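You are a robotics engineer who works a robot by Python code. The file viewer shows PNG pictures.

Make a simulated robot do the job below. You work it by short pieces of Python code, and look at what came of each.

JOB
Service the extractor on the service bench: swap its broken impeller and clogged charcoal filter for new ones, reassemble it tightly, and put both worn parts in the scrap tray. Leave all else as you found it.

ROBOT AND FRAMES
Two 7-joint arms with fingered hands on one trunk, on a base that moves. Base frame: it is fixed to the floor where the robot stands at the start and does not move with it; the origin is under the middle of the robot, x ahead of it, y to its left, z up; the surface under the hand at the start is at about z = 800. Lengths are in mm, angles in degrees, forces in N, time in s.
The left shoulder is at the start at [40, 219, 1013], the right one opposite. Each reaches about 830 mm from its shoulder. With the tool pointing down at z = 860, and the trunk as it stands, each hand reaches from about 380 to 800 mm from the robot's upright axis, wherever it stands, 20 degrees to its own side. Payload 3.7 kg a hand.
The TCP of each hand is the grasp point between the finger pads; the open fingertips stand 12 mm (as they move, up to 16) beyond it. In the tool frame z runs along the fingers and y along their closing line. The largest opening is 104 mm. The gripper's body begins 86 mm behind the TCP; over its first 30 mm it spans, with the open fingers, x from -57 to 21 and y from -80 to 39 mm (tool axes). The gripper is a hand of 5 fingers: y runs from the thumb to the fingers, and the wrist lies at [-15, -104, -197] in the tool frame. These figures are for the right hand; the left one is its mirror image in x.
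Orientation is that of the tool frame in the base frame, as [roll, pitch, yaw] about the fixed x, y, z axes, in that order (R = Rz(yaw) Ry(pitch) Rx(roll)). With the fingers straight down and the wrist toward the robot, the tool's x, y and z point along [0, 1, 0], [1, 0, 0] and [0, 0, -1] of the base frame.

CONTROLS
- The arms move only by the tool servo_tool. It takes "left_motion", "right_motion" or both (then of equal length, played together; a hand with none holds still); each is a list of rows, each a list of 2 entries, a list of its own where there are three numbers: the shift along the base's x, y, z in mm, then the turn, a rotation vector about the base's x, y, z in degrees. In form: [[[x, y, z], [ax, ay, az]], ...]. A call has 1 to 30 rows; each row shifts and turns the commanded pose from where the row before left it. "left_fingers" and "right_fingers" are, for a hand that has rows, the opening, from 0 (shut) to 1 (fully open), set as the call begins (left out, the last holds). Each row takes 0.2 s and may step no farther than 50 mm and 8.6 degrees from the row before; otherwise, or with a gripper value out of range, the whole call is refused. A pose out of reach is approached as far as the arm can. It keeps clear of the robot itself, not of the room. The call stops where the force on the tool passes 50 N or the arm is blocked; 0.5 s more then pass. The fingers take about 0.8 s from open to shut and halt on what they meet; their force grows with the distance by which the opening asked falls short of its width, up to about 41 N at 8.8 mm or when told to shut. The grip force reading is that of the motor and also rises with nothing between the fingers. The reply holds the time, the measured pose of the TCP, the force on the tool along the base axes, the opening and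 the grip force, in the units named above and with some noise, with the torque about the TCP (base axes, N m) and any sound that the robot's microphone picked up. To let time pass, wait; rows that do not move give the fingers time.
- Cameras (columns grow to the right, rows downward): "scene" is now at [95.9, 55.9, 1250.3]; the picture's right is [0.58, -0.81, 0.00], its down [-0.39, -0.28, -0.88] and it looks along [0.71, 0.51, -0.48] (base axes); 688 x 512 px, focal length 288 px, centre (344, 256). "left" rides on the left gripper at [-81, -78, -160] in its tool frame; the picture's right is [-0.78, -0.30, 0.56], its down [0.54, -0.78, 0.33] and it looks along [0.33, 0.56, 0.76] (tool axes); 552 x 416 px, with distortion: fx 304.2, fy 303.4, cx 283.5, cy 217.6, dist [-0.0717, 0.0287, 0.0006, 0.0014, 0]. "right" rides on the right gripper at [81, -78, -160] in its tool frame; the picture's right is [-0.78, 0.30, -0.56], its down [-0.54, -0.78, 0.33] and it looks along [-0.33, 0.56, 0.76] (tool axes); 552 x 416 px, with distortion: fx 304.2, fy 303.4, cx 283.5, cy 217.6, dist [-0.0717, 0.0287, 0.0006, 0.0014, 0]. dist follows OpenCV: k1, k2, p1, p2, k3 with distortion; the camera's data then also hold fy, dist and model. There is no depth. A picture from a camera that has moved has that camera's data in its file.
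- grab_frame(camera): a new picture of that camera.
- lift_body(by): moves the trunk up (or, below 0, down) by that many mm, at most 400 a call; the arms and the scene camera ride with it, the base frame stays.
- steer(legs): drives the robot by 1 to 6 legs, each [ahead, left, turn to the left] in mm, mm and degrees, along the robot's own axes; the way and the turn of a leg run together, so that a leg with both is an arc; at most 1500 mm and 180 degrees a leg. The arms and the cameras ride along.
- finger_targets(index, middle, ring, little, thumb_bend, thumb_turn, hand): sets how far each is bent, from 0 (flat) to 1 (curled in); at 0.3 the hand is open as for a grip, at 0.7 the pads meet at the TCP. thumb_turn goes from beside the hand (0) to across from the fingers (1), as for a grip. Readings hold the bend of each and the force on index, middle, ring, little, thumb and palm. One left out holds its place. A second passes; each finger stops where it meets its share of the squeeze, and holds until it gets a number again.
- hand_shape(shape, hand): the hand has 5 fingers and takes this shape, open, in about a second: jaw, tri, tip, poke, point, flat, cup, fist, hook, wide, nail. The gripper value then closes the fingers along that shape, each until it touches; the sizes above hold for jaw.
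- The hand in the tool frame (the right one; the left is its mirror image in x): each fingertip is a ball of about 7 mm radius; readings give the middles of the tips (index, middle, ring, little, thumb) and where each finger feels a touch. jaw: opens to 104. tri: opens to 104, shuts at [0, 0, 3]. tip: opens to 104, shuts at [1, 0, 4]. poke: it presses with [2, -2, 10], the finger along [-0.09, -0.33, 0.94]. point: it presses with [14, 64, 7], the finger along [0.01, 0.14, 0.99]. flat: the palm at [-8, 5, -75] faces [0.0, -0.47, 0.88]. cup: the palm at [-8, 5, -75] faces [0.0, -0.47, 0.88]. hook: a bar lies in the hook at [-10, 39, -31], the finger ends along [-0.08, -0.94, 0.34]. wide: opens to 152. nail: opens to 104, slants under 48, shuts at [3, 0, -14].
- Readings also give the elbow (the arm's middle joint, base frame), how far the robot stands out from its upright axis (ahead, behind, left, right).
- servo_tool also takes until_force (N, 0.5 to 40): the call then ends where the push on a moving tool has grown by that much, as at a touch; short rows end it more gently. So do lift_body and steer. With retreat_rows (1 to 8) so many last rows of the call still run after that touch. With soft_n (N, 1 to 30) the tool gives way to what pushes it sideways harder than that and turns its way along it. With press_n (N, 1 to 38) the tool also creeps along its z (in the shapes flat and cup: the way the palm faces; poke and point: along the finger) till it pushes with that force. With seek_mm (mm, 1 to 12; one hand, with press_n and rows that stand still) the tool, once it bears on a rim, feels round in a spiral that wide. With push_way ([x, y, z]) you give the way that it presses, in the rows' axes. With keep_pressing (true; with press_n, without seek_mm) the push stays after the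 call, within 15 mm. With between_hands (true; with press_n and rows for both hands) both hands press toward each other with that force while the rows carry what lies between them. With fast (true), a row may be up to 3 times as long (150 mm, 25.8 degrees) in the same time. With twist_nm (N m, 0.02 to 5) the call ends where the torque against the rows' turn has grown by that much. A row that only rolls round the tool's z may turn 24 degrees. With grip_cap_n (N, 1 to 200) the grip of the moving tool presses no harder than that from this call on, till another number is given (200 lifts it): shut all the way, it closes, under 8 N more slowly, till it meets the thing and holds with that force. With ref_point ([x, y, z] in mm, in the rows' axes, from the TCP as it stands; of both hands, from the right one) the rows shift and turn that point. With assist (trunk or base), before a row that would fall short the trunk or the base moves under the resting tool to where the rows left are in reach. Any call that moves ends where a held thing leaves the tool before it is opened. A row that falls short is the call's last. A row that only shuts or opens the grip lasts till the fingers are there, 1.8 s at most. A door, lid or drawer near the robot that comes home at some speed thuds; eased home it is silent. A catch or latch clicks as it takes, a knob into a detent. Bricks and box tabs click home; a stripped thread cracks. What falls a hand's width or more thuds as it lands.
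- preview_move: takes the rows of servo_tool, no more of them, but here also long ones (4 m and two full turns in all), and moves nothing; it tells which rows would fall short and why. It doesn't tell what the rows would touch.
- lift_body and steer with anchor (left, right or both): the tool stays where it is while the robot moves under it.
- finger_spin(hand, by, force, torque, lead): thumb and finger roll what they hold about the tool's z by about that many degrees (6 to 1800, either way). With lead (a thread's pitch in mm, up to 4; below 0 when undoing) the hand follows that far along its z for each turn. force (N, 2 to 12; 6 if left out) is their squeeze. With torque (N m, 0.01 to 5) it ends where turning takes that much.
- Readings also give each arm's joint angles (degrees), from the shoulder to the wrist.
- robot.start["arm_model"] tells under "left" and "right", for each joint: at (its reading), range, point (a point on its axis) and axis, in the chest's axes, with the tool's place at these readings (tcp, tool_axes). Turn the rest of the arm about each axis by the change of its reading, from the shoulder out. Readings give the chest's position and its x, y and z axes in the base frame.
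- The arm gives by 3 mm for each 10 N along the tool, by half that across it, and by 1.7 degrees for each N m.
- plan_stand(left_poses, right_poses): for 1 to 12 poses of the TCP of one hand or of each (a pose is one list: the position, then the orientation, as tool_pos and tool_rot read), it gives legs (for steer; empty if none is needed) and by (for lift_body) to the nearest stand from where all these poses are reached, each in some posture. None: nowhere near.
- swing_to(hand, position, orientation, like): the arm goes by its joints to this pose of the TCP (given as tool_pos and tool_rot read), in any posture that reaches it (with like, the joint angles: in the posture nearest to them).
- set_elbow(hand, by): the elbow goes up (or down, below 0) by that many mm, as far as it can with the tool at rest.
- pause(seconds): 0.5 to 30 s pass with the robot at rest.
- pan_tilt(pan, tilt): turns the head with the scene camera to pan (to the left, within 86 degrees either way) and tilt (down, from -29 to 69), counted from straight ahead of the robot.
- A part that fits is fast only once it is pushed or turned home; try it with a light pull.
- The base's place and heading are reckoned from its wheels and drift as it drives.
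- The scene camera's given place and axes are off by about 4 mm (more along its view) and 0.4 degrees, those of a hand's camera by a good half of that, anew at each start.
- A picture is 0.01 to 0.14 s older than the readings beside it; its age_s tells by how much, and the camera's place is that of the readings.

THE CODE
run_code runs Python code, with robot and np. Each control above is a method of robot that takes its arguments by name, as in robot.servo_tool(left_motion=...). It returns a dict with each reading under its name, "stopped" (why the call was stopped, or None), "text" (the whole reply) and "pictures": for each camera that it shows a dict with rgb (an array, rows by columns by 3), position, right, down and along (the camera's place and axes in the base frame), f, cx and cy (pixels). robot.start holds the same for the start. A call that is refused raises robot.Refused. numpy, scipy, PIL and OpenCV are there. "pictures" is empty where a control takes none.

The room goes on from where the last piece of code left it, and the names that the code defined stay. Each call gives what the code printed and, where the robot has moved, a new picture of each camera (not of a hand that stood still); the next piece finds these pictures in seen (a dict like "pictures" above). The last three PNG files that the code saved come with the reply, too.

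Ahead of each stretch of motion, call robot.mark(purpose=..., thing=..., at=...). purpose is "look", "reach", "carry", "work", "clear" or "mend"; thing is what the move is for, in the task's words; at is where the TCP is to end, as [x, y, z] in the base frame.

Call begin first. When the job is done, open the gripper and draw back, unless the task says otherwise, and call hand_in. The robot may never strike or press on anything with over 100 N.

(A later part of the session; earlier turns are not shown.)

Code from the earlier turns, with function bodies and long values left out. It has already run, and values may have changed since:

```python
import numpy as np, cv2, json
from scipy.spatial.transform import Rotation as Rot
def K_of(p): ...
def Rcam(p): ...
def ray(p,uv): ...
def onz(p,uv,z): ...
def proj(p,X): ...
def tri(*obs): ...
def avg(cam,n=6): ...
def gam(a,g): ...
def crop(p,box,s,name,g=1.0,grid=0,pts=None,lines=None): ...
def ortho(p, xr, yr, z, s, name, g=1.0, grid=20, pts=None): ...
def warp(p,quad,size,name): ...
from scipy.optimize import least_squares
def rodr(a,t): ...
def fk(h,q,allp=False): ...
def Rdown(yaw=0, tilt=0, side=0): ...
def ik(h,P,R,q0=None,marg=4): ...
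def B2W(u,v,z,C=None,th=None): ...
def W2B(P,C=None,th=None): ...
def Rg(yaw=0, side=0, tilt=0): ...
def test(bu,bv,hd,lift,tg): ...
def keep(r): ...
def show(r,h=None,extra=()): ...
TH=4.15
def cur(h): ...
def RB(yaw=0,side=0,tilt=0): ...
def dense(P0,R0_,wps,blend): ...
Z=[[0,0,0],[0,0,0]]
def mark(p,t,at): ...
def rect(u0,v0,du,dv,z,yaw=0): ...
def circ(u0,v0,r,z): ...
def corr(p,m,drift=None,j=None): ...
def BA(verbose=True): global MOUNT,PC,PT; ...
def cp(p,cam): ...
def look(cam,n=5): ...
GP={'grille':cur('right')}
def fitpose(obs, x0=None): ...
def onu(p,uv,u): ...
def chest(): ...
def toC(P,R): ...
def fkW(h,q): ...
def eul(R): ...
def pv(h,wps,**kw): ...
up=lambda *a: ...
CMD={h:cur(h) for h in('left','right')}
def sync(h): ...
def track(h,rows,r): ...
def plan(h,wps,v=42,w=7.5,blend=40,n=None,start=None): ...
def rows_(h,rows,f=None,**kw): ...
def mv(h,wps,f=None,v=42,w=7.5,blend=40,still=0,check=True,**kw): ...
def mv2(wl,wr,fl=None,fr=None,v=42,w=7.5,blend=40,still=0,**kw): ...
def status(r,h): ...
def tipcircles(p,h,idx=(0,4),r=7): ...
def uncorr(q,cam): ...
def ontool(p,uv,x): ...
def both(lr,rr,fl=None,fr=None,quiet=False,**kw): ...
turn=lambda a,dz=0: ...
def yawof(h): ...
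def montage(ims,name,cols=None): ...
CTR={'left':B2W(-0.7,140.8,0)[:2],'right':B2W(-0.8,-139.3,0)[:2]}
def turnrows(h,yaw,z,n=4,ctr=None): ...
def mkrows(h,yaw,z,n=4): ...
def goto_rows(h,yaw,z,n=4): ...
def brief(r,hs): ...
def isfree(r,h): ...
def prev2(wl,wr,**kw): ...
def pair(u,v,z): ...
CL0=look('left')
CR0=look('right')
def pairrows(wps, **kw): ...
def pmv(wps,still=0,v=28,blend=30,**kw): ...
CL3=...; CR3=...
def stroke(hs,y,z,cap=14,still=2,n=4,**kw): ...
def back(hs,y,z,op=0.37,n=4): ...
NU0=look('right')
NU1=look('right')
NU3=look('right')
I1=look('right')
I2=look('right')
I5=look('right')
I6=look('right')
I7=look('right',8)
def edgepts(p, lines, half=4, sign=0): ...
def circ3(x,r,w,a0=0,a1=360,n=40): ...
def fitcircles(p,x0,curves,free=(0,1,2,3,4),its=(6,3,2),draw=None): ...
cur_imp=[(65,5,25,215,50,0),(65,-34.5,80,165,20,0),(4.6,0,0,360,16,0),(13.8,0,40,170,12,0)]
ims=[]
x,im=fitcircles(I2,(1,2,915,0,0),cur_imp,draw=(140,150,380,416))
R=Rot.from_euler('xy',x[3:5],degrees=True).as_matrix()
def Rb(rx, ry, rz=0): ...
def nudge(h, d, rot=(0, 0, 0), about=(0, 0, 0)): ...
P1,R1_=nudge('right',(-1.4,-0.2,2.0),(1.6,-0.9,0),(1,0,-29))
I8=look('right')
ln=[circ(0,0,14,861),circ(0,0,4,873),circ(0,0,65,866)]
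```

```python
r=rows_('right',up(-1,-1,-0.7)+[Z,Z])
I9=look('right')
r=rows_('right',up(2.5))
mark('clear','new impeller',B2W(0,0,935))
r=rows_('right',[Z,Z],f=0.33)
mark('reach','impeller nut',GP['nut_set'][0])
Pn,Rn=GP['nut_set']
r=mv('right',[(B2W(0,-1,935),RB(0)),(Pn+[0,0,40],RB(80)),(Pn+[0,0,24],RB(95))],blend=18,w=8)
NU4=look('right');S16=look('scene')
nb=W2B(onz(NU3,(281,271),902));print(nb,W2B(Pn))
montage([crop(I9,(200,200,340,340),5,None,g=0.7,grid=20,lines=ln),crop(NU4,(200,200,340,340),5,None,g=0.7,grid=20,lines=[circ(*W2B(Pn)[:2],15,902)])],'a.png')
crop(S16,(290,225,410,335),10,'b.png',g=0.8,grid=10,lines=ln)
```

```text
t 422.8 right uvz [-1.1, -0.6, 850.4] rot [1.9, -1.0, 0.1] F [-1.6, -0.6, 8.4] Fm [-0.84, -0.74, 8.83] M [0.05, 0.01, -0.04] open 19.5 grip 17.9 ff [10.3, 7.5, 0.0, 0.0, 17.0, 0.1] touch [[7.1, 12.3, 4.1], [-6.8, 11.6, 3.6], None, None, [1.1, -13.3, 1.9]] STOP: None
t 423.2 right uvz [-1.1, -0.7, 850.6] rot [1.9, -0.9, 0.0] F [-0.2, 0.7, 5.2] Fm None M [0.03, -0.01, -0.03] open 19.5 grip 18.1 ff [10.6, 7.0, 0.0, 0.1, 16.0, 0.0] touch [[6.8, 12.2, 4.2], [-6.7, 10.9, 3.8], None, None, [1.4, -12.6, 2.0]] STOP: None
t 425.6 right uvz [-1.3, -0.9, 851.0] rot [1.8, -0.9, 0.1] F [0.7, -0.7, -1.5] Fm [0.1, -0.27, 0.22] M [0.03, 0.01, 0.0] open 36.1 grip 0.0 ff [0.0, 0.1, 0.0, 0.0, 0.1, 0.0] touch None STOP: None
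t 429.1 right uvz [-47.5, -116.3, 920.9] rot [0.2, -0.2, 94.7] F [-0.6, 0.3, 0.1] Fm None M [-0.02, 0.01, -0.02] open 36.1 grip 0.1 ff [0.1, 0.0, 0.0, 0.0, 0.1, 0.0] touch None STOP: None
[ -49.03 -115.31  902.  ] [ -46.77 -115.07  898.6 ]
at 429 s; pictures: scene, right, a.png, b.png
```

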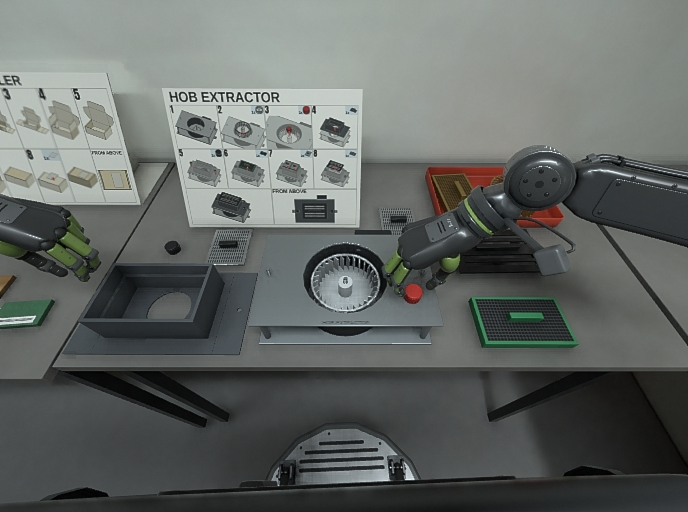

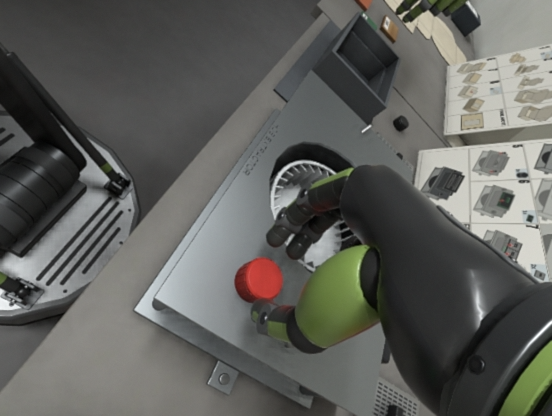

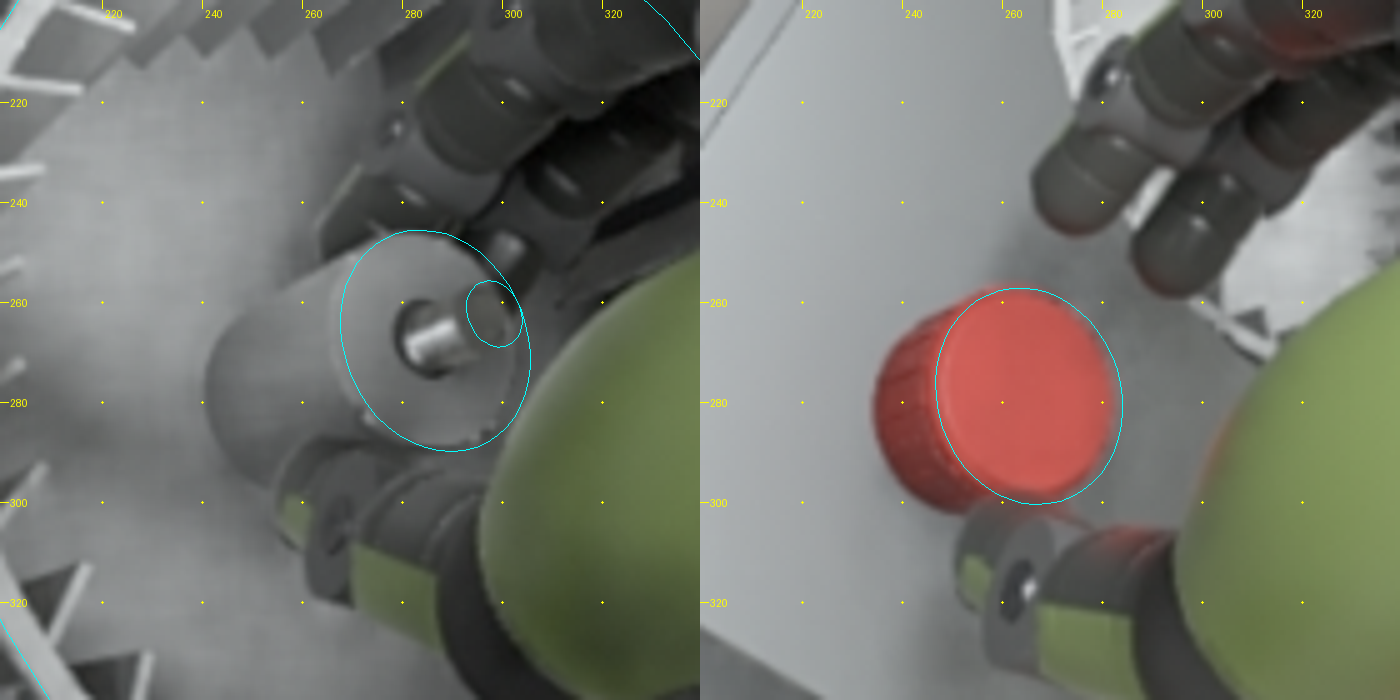

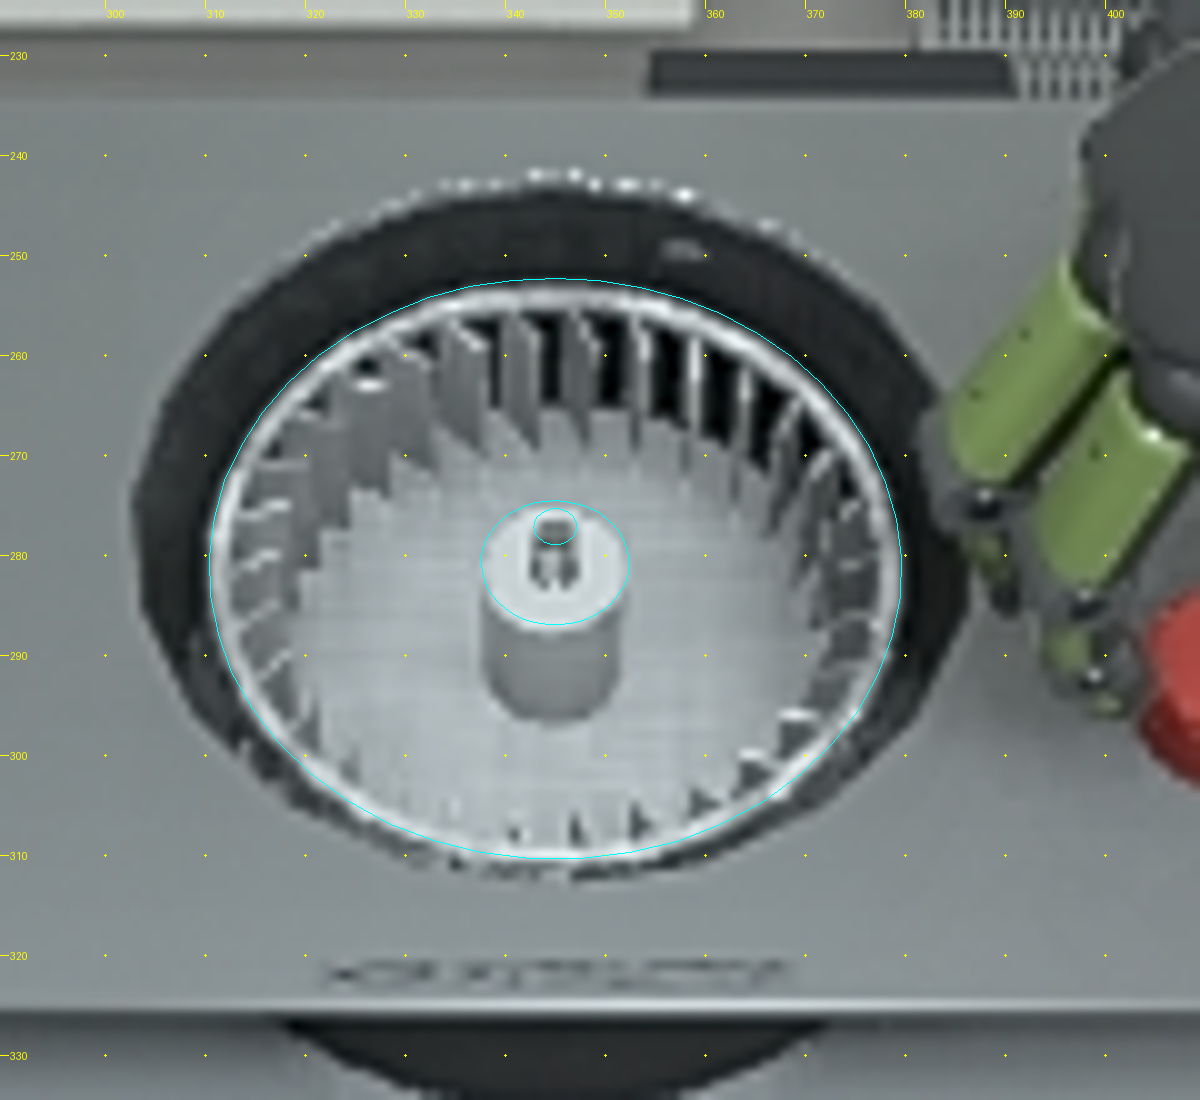

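```python
r=mv('right',[(B2W(-47.2,-115.2,898.7),RB(95))],f=0.42,v=10,until_force=4)
r=rows_('right',[Z,Z],f=0,grip_cap_n=14)
NU5=look('right')
mark('carry','impeller nut',B2W(0,0,879))
r=mv('right',[(B2W(-47,-115,925),RB(97)),(B2W(-0.3,-0.8,925),RB(115)),(B2W(-0.3,-0.8,897),RB(115))],blend=15,v=30)
NU6=look('right')
montage([crop(p,(200,220,335,330),3.8,None,g=0.7,grid=10) for p in(NU1,NU5,NU6)],'a.png')
```

```text
t 430.5 right uvz [-47.5, -116.4, 896.3] rot [0.1, -0.1, 94.9] F [-0.2, -0.3, 1.0] Fm None M [0.03, 0.0, 0.0] open 44.3 grip 0.0 ff [0.9, 0.1, 0.1, 0.1, 0.1, 0.0] touch [[12.8, 29.8, 11.8], None, None, None, None] STOP: None
t 431.4 right uvz [-47.5, -116.4, 896.5] rot [0.1, -0.1, 94.9] F [0.3, 0.9, 1.7] Fm [-0.02, 0.35, 1.09] M [0.02, 0.04, 0.0] open 28.6 grip 0.2 ff [1.6, 0.0, 0.0, 0.1, 0.3, 0.0] touch [[8.0, 18.6, 10.3], None, None, None, None] STOP: None
t 433.3 right uvz [-0.6, -0.7, 895.7] rot [-0.1, -0.0, 115.1] F [-0.3, 0.8, -0.5] Fm None M [0.03, 0.0, -0.01] open 20.2 grip 13.9 ff [6.3, 6.4, 0.1, 0.1, 12.7, 0.0] touch [[6.8, 11.1, 3.6], [-7.2, 12.8, 4.5], None, None, [0.3, -14.5, 3.3]] STOP: None
at 433 s; pictures: scene, right, a.png
```

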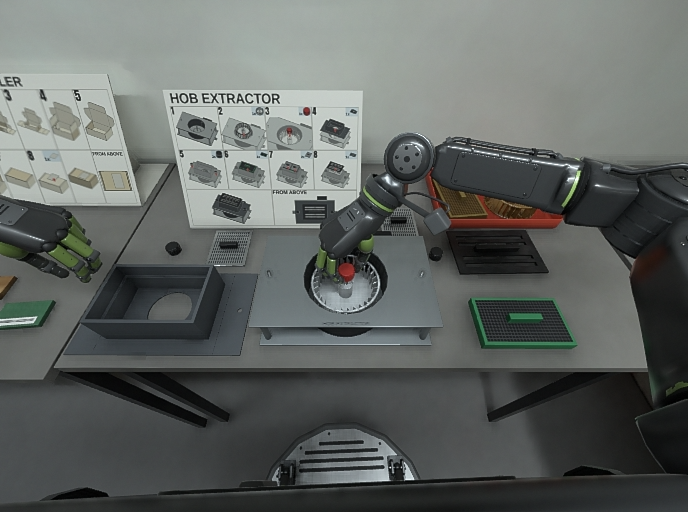

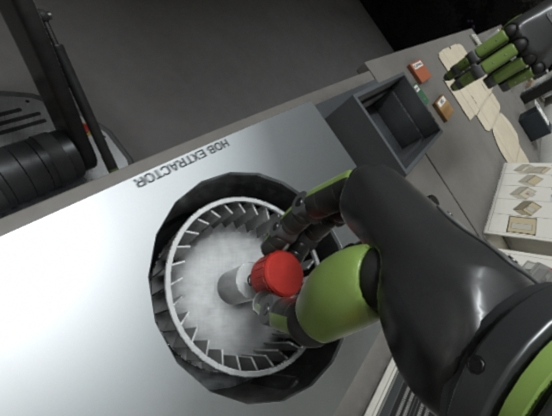

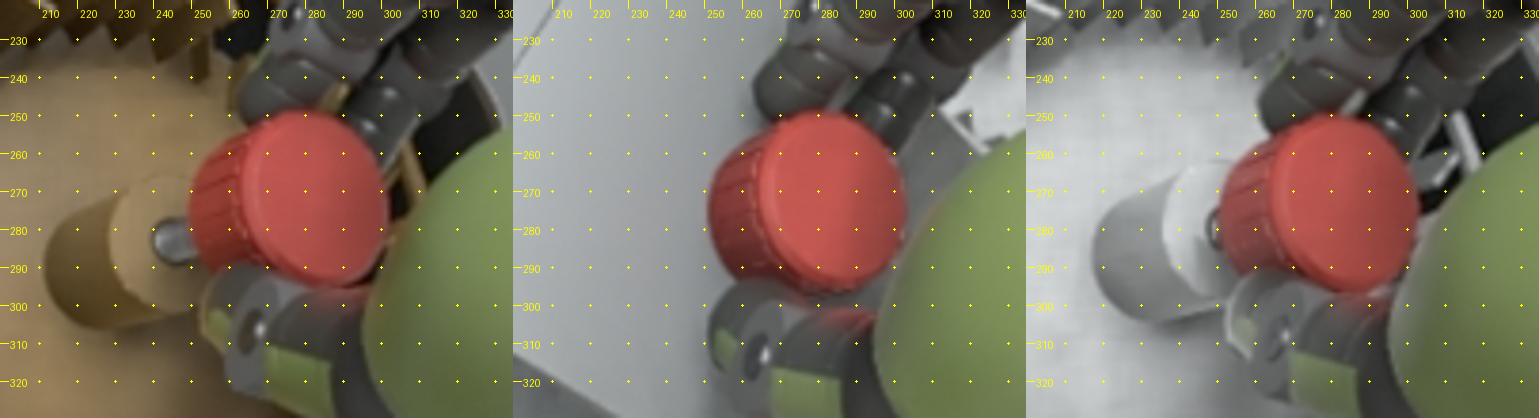

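```python
def grip(h,cap,minop,maxop):
    r=rows_(h,[Z],f=0,grip_cap_n=cap)
    for i in range(3):
        if r[h+'_finger_force']>0.4*cap: break
        r=rows_(h,[Z,Z])
    assert r[h+'_finger_force']>0.3*cap and minop<=r[h+'_opening']<=maxop, 'no grip'
    return r
r=mv('right',[(B2W(-0.5,-0.6,870),None)],v=3,until_force=3)
NU7=look('right')
montage([crop(p,(200,220,335,330),3.8,None,g=0.7,grid=10) for p in(NU0,NU7)],'a.png')
```

```text
t 435.2 right uvz [-0.9, -0.5, 885.4] rot [-0.1, 0.1, 115.0] F [-0.7, 0.5, 0.1] Fm None M [0.02, 0.01, 0.0] open 20.2 grip 14.1 ff [6.9, 6.2, 0.1, 0.1, 12.5, 0.0] touch [[6.5, 12.1, 3.6], [-6.1, 13.2, 4.4], None, None, [0.1, -15.0, 3.2]] STOP: stopped in row 7 (right hand): the force on the tool changed by as much as was asked; the commanded pose now lies on the row's line, as far along as the tool got
at 435 s; pictures: scene, right, a.png
```

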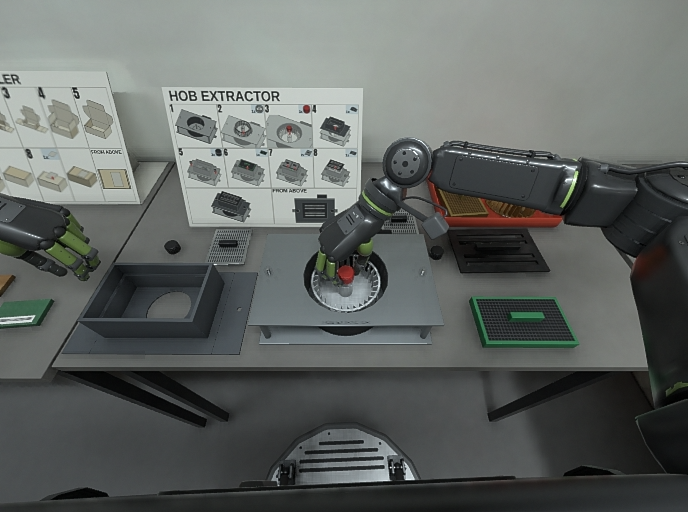

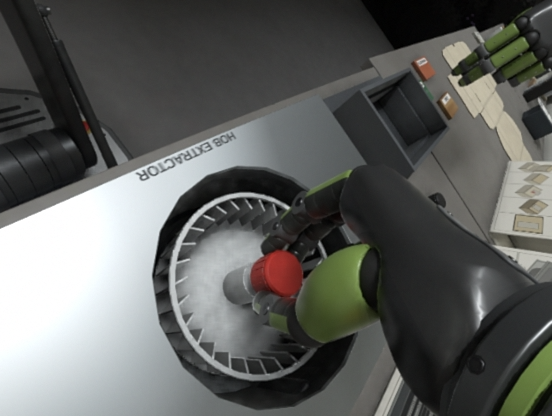

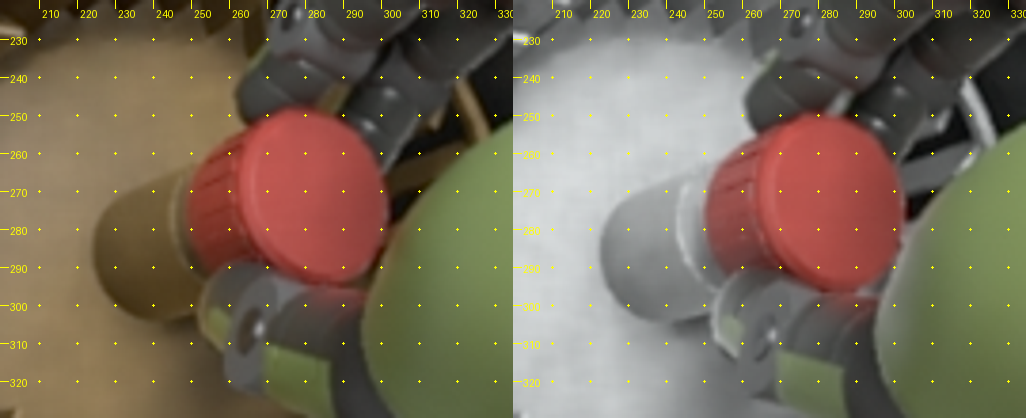

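```python
mark('work','impeller nut',B2W(0,0,877))
r=rows_('right',[Z,Z],press_n=5,seek_mm=3); sync('right')
NU8=look('right')
montage([crop(p,(200,220,335,330),3.8,None,g=0.7,grid=10) for p in(NU0,NU7,NU8)],'a.png')
```

```text
t 453.0 right uvz [-0.9, -0.2, 877.3] rot [0.0, 0.0, 115.0] F [-2.7, -0.7, 5.3] Fm [-0.97, -0.23, 3.47] M [0.01, 0.0, -0.07] open 20.7 grip 13.3 ff [9.4, 7.8, 0.0, 0.0, 12.9, 0.0] touch [[6.1, 12.1, 4.3], [-6.5, 12.4, 3.1], None, None, [0.1, -14.8, 3.3]] STOP: None
      the right tool went since the first touch : [-0.2, -0.5, -0.8]
at 453 s; pictures: scene, right, a.png
```

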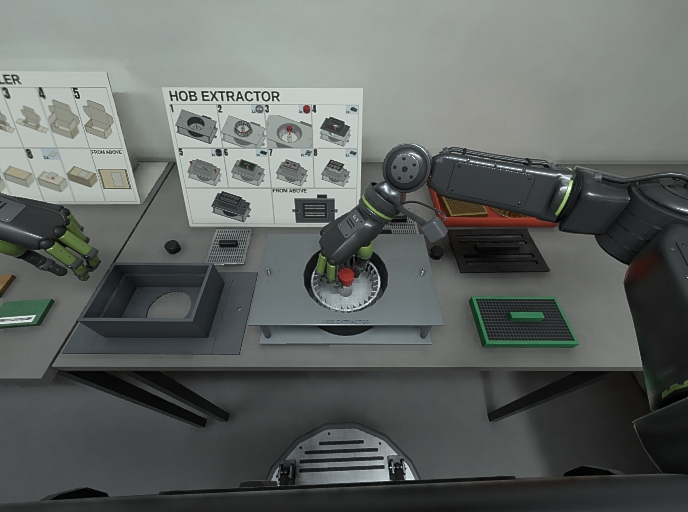

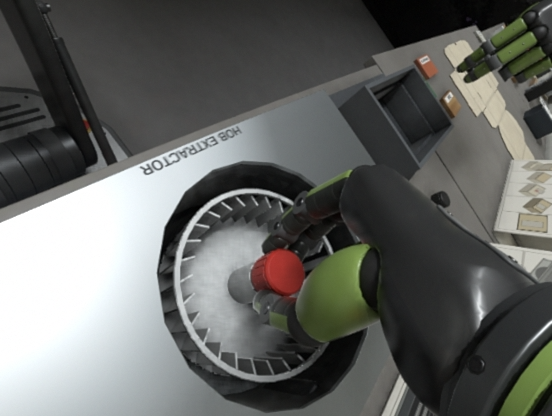

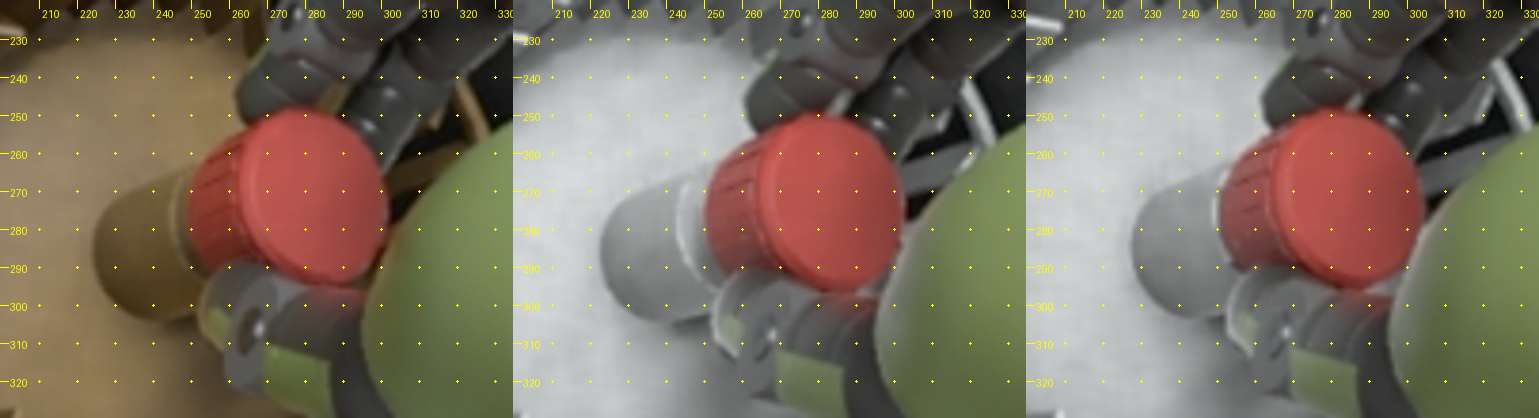

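```python
CTR['right']=B2W(-0.8,-0.5,0)[:2]
zn=876.3; tot=0
r=both(None,goto_rows('right',-50,zn-1.2,8)+[Z,Z],quiet=True,twist_nm=0.15); brief(r,['right']); tot+=165
for k in range(2):
    if r['stopped']: break
    zn-=0.55
    r=back(['right'],{'right':115},{'right':zn+1},op=0.42,n=8)
    r=stroke(['right'],{'right':-50},{'right':zn-0.8},n=8,twist_nm=0.15); tot+=165
NU9=look('right')
crop(NU9,(200,220,335,330),6,'a.png',g=0.7,grid=10,lines=[circ(0,0,15,879),circ(0,0,15,861)])
```

```text
455.5 | r [1.3, 1.2, 875.7] yaw -50 F [0.0, 0.55, 7.73] Mz 0.05 op 21.9 tz [4.0, 3.4, 1.5]  
463.7 | r [0.9, -0.3, 872.3] yaw -50 F [-0.83, -0.68, 2.08] Mz 0.04 op 23.4 tz [3.9, 3.2, 1.8]  
471.4 | r [-0.5, -0.8, 873.0] yaw -50 F [-0.32, -0.77, 2.59] Mz 0.06 op 23.6 tz [3.3, 2.9, 1.2]
at 471 s; pictures: scene, right, a.png
```

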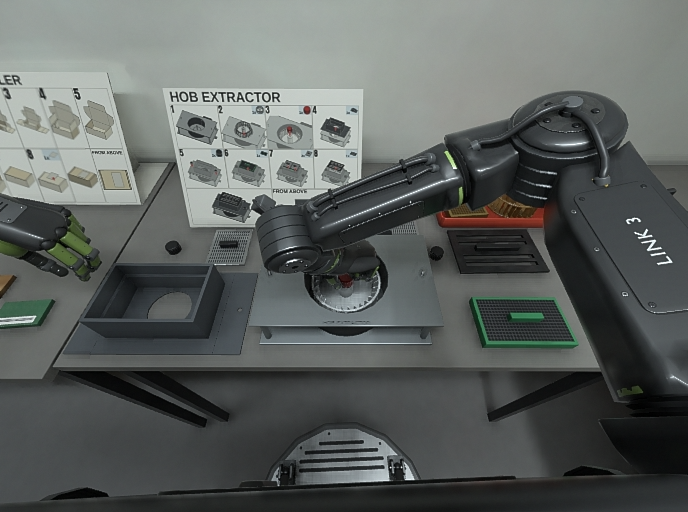

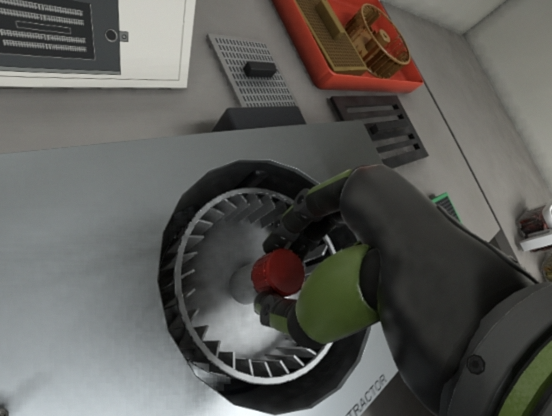

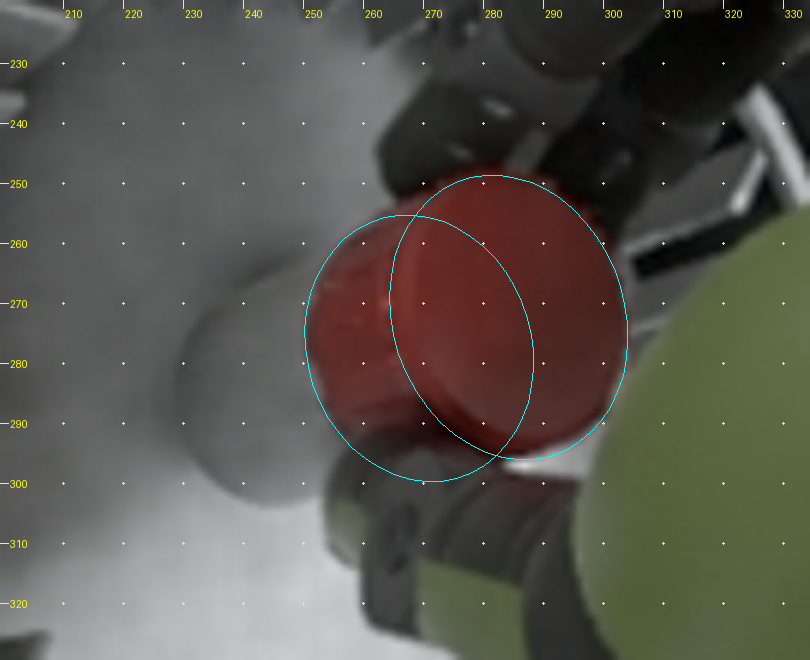

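```python
for k in range(7):
    zn=max(zn-0.4,874.5)
    r=back(['right'],{'right':115},{'right':zn+1},op=0.42,n=8)
    r=stroke(['right'],{'right':-50},{'right':zn},n=8,twist_nm=0.15); tot+=115-yawof('right')
    if r['stopped'] or r['right_moment'][2]>0.13: break
print(tot)
NU9=look('right')
crop(NU9,(200,220,335,330),6,'a.png',g=0.7,grid=10,lines=[circ(0,0,15,879),circ(0,0,15,861)])
```

```text
479.3 | r [-0.1, 0.5, 873.2] yaw -50 F [-0.65, 1.86, 0.95] Mz 0.02 op 24.4 tz [2.5, 2.9, 2.4]  
486.9 | r [-1.2, -1.5, 873.5] yaw -50 F [-2.67, -1.78, 1.11] Mz 0.02 op 22.5 tz [3.8, 4.8, 2.5]  
494.7 | r [0.2, -0.2, 873.0] yaw -50 F [-2.56, -1.42, 1.46] Mz 0.03 op 21.7 tz [3.7, 3.4, 2.7]  
t 502.6 right uvz [-0.2, -0.7, 874.1] rot [-0.1, -0.1, -49.2] F [0.3, 0.9, 0.6] Fm [0.69, -0.08, 1.8] M [0.0, -0.06, 0.2] open 21.1 grip 13.8 ff [8.4, 5.9, 0.1, 0.0, 12.6, 0.1] touch [[7.3, 12.2, 4.0], [-5.8, 13.2, 4.0], None, None, [-3.1, -14.6, 0.9]] STOP: stopped in row 11 (right hand): the torque grew by the amount asked; the commanded pose is now the measured one
502.6 | r [-0.2, -0.7, 874.1] yaw -49 F [0.69, -0.08, 1.8] Mz 0.2 op 21.1 tz [4.0, 4.0, 0.9] stopped in row 11 (right hand): the torque grew by the amount asked; the commanded pose is now the measured one 
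1154.60070077497
at 503 s; pictures: scene, a.png
```

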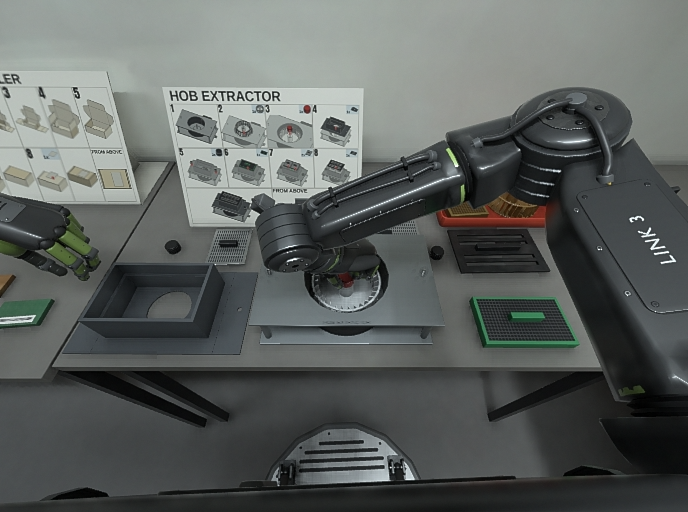

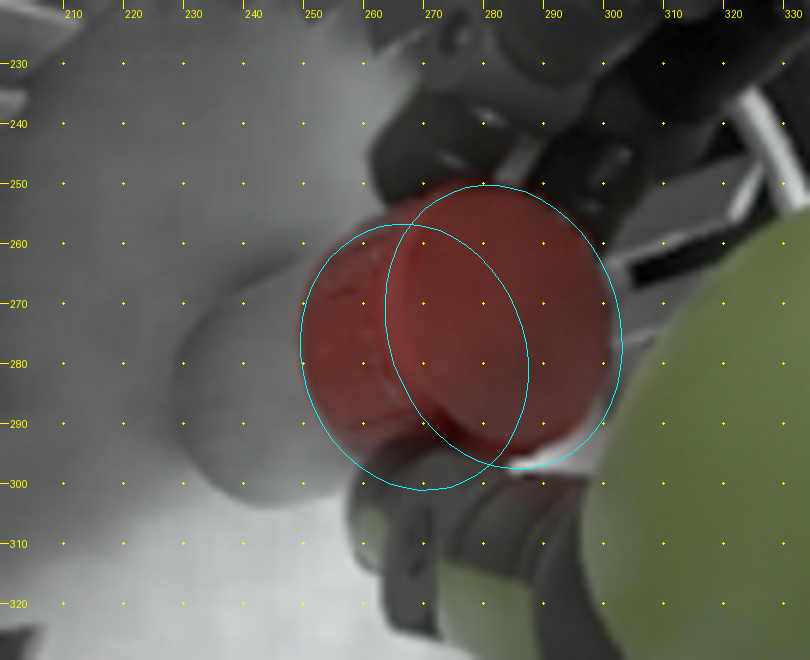

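```python
sync('right')
r=rows_('right',[Z,turn(-1.5),turn(-1.5),turn(-1.5),turn(-1.5),Z,Z],f=0,grip_cap_n=22,twist_nm=0.14)
NU10=look('right')
def nutortho(p,c,z): 
    P=B2W(c[0],c[1],0); return ortho(p,(P[0]-30,P[0]+30),(P[1]-30,P[1]+30),z,11,None,g=0.45,grid=0)
montage([nutortho(p,(0,0),870) for p in(NU9,NU10)],'a.png')
```

```text
t 504.6 right uvz [-0.4, -0.2, 874.2] rot [-0.1, 0.2, -55.2] F [0.8, 0.6, -0.7] Fm [0.41, 0.49, 0.4] M [-0.02, -0.04, 0.3] open 19.8 grip 21.6 ff [13.7, 9.3, 0.0, 0.0, 21.0, 0.1] touch [[6.5, 12.8, 4.4], [-7.8, 12.6, 3.9], None, None, [-1.1, -14.0, 1.7]] STOP: None
at 505 s; pictures: scene, right, a.png
```

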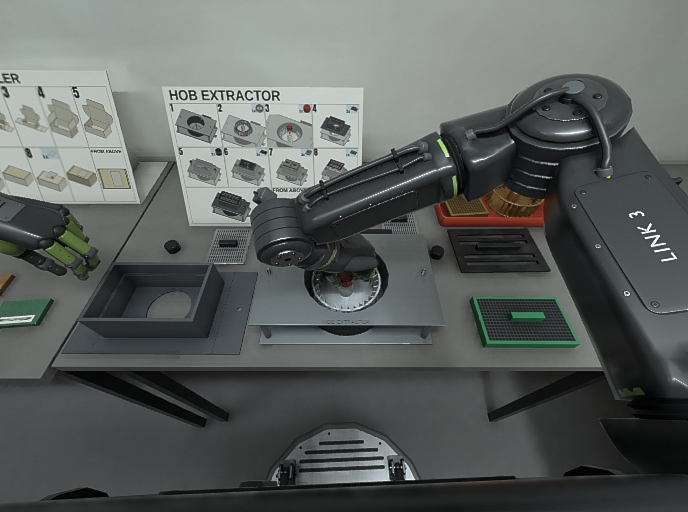

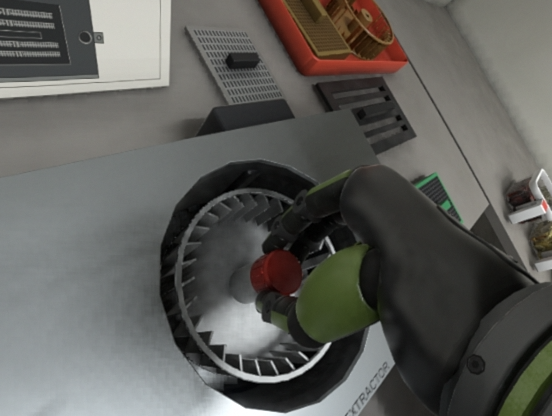

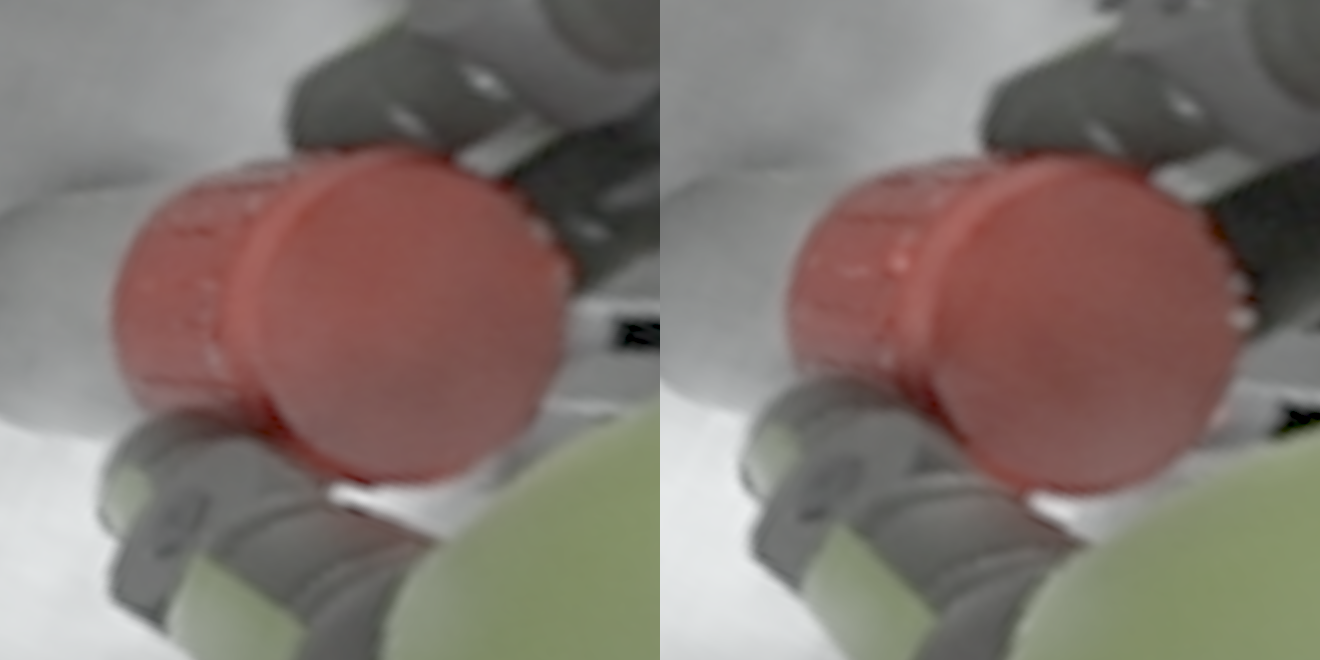

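```python
mark('clear','impeller nut',B2W(0,0,950))
r=rows_('right',[Z,Z],f=0.40)
NU11=look('right')
mark('reach','cover',GP['coverR_set'][0])
r=mv('right',[(B2W(0,0,950),RB(-45)),(B2W(-30.5,260.3,945),RB(80)),(B2W(-30.5,260.3,895),RB(90))],blend=25,w=8)
S17=look('scene')
r=mv2([(B2W(-31,444.7,863),RB(-90))],[(B2W(-30.5,260.3,863),RB(90))],fr=0.24,v=14,until_force=4)
CL4=look('left');CR4=look('right')
montage([crop(p,b,2.2,None,g=0.6,grid=20) for p,b in((CL3,(200,120,520,416)),(CL4,(200,120,520,416)),(CR3,(50,120,370,416)),(CR4,(50,120,370,416)))],'a.png',2)
crop(S17,(290,225,410,335),10,'b.png',g=0.8,grid=10)
```

```text
t 506.2 right uvz [-0.6, -0.3, 874.4] rot [-0.0, 0.3, -55.6] F [0.1, 0.0, 0.1] Fm [0.24, 0.24, -0.02] M [0.02, 0.03, 0.0] open 42.8 grip 0.0 ff [0.1, 0.1, 0.1, 0.0, 0.0, 0.0] touch None STOP: None
t 510.9 right uvz [-29.9, 260.1, 896.5] rot [0.1, -0.1, 89.7] F [-0.9, 0.6, 0.0] Fm None M [0.0, -0.03, -0.03] open 42.8 grip 0.1 ff [0.0, 0.1, 0.0, 0.1, 0.1, 0.0] touch None STOP: None
t 514.4 left uvz [-31.2, 444.1, 860.7] rot [0.0, -0.1, -89.8] F [0.6, 0.3, 0.0] Fm None M [0.03, 0.0, -0.01] open 23.2 grip 0.1 ff [0.0, 0.0, 0.1, 0.1, 0.0, 0.1] touch None STOP: None
t 514.4 right uvz [-29.8, 260.6, 863.5] rot [0.2, 0.0, 89.7] F [-0.4, 0.5, -0.3] Fm None M [-0.04, 0.01, 0.01] open 24.6 grip 0.0 ff [0.1, 0.1, 0.0, 0.0, 0.0, 0.1] touch None STOP: None
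at 514 s; pictures: scene, right, left, a.png, b.png
```

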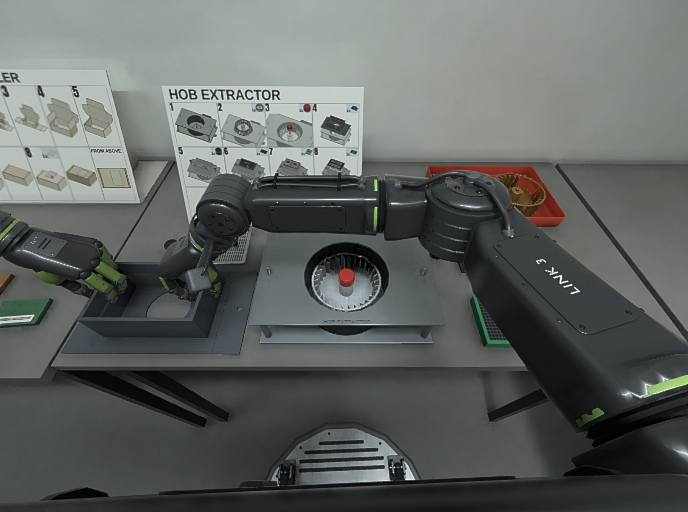

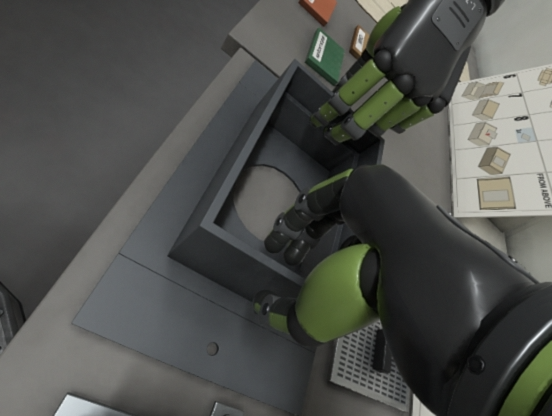

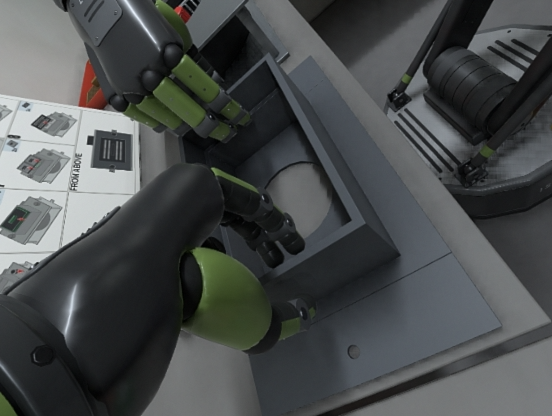

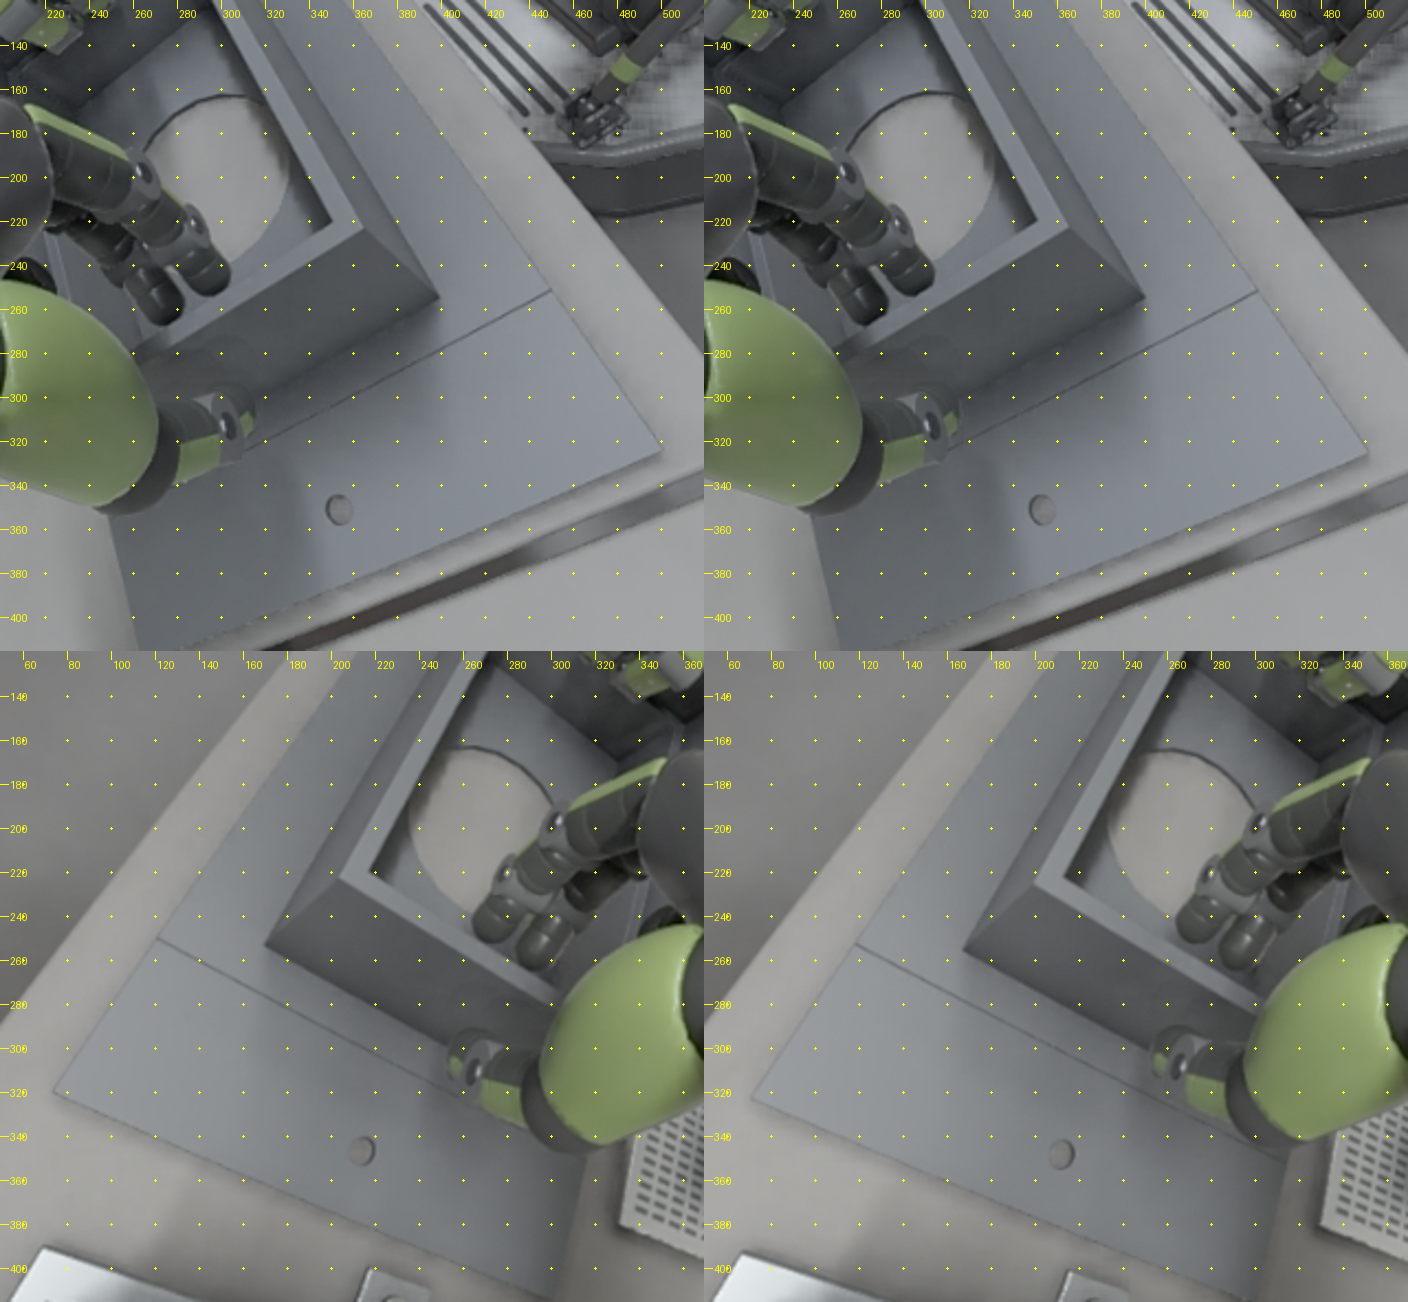

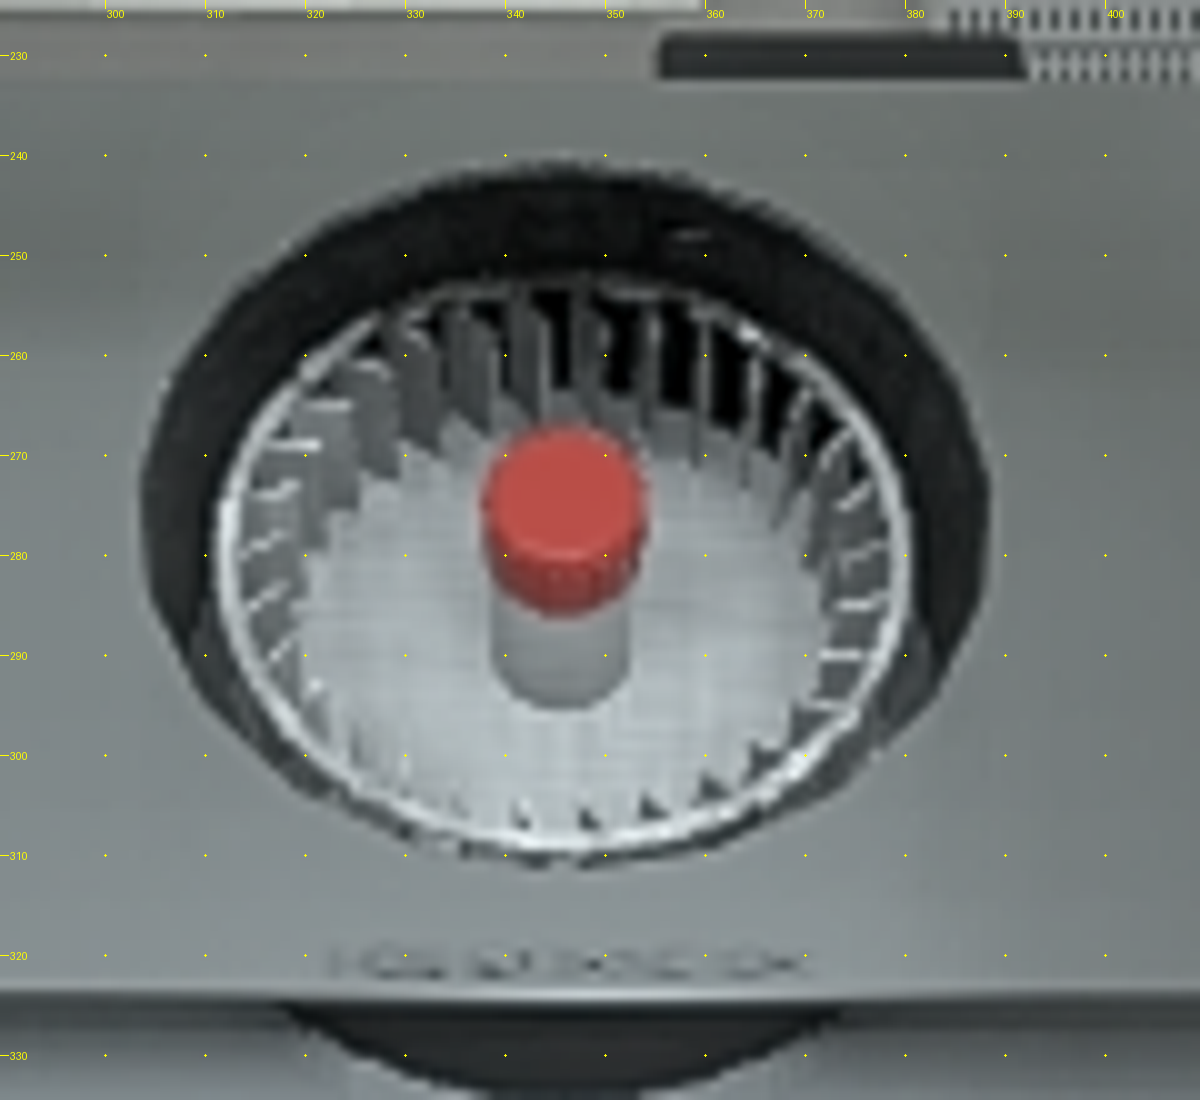

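```python
r=both([Z,Z],[Z,Z],0,0,grip_cap_n=30)
if min(r['left_finger_force'],r['right_finger_force'])<20: r=both([Z,Z],[Z,Z])
assert min(r['left_finger_force'],r['right_finger_force'])>20
mark('carry','cover',B2W(0,92.5,949))
r=pmv([(0,0,124),(22,-250,124),(30,-352.3,124),(30,-352.3,106)],blend=22,still=2)
CL5=look('left',8);CR5=look('right',8);CS5=look('scene')
montage([crop(p,b,3,None,g=0.6,grid=20) for p,b in((CL0,(300,230,530,416)),(CL5,(300,230,530,416)),(CR0,(40,230,270,416)),(CR5,(40,230,270,416)))],'a.png',2)
```

```text
t 516.9 left uvz [-31.0, 444.3, 860.9] rot [0.0, -0.2, -89.7] F [0.9, -0.1, 0.5] Fm [0.24, -0.56, -0.2] M [-0.02, 0.02, 0.05] open 0.0 grip 29.9 ff [16.7, 11.8, 0.0, 0.0, 28.6, 0.1] touch [[-10.4, 2.1, 4.0], [8.9, 1.7, 2.9], None, None, [0.7, -4.4, 1.9]] STOP: None
t 516.9 right uvz [-29.6, 261.5, 862.2] rot [0.2, 0.0, 89.7] F [-0.5, -0.4, 0.0] Fm [-0.05, -0.21, -0.08] M [0.05, 0.01, -0.04] open 0.6 grip 30.4 ff [13.3, 12.6, 0.1, 0.0, 26.4, 0.1] touch [[7.7, 1.3, 4.0], [-8.5, 0.1, 2.1], None, None, [0.1, -6.0, 1.4]] STOP: None
t 522.2 left uvz [-1.2, 91.9, 966.9] rot [0.0, -0.2, -89.7] F [0.7, -1.5, -2.6] Fm [0.06, -0.91, -2.96] M [-0.02, -0.02, 0.01] open 0.0 grip 29.7 ff [16.9, 12.6, 0.0, 0.0, 27.4, 0.0] touch [[-10.2, 2.6, 3.3], [8.4, 2.3, 3.6], None, None, [-1.1, -4.1, 1.6]] STOP: None
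t 522.2 right uvz [1.9, -91.3, 970.6] rot [0.3, 0.1, 89.7] F [-0.9, 1.9, -3.3] Fm [-0.42, 1.15, -2.91] M [0.03, 0.02, -0.01] open 0.2 grip 30.1 ff [14.7, 13.2, 0.0, 0.0, 25.6, 0.1] touch [[8.0, 1.6, 4.1], [-8.8, 2.9, 3.6], None, None, [-0.3, -3.6, 2.6]] STOP: None
at 522 s; pictures: scene, right, left, a.png
```

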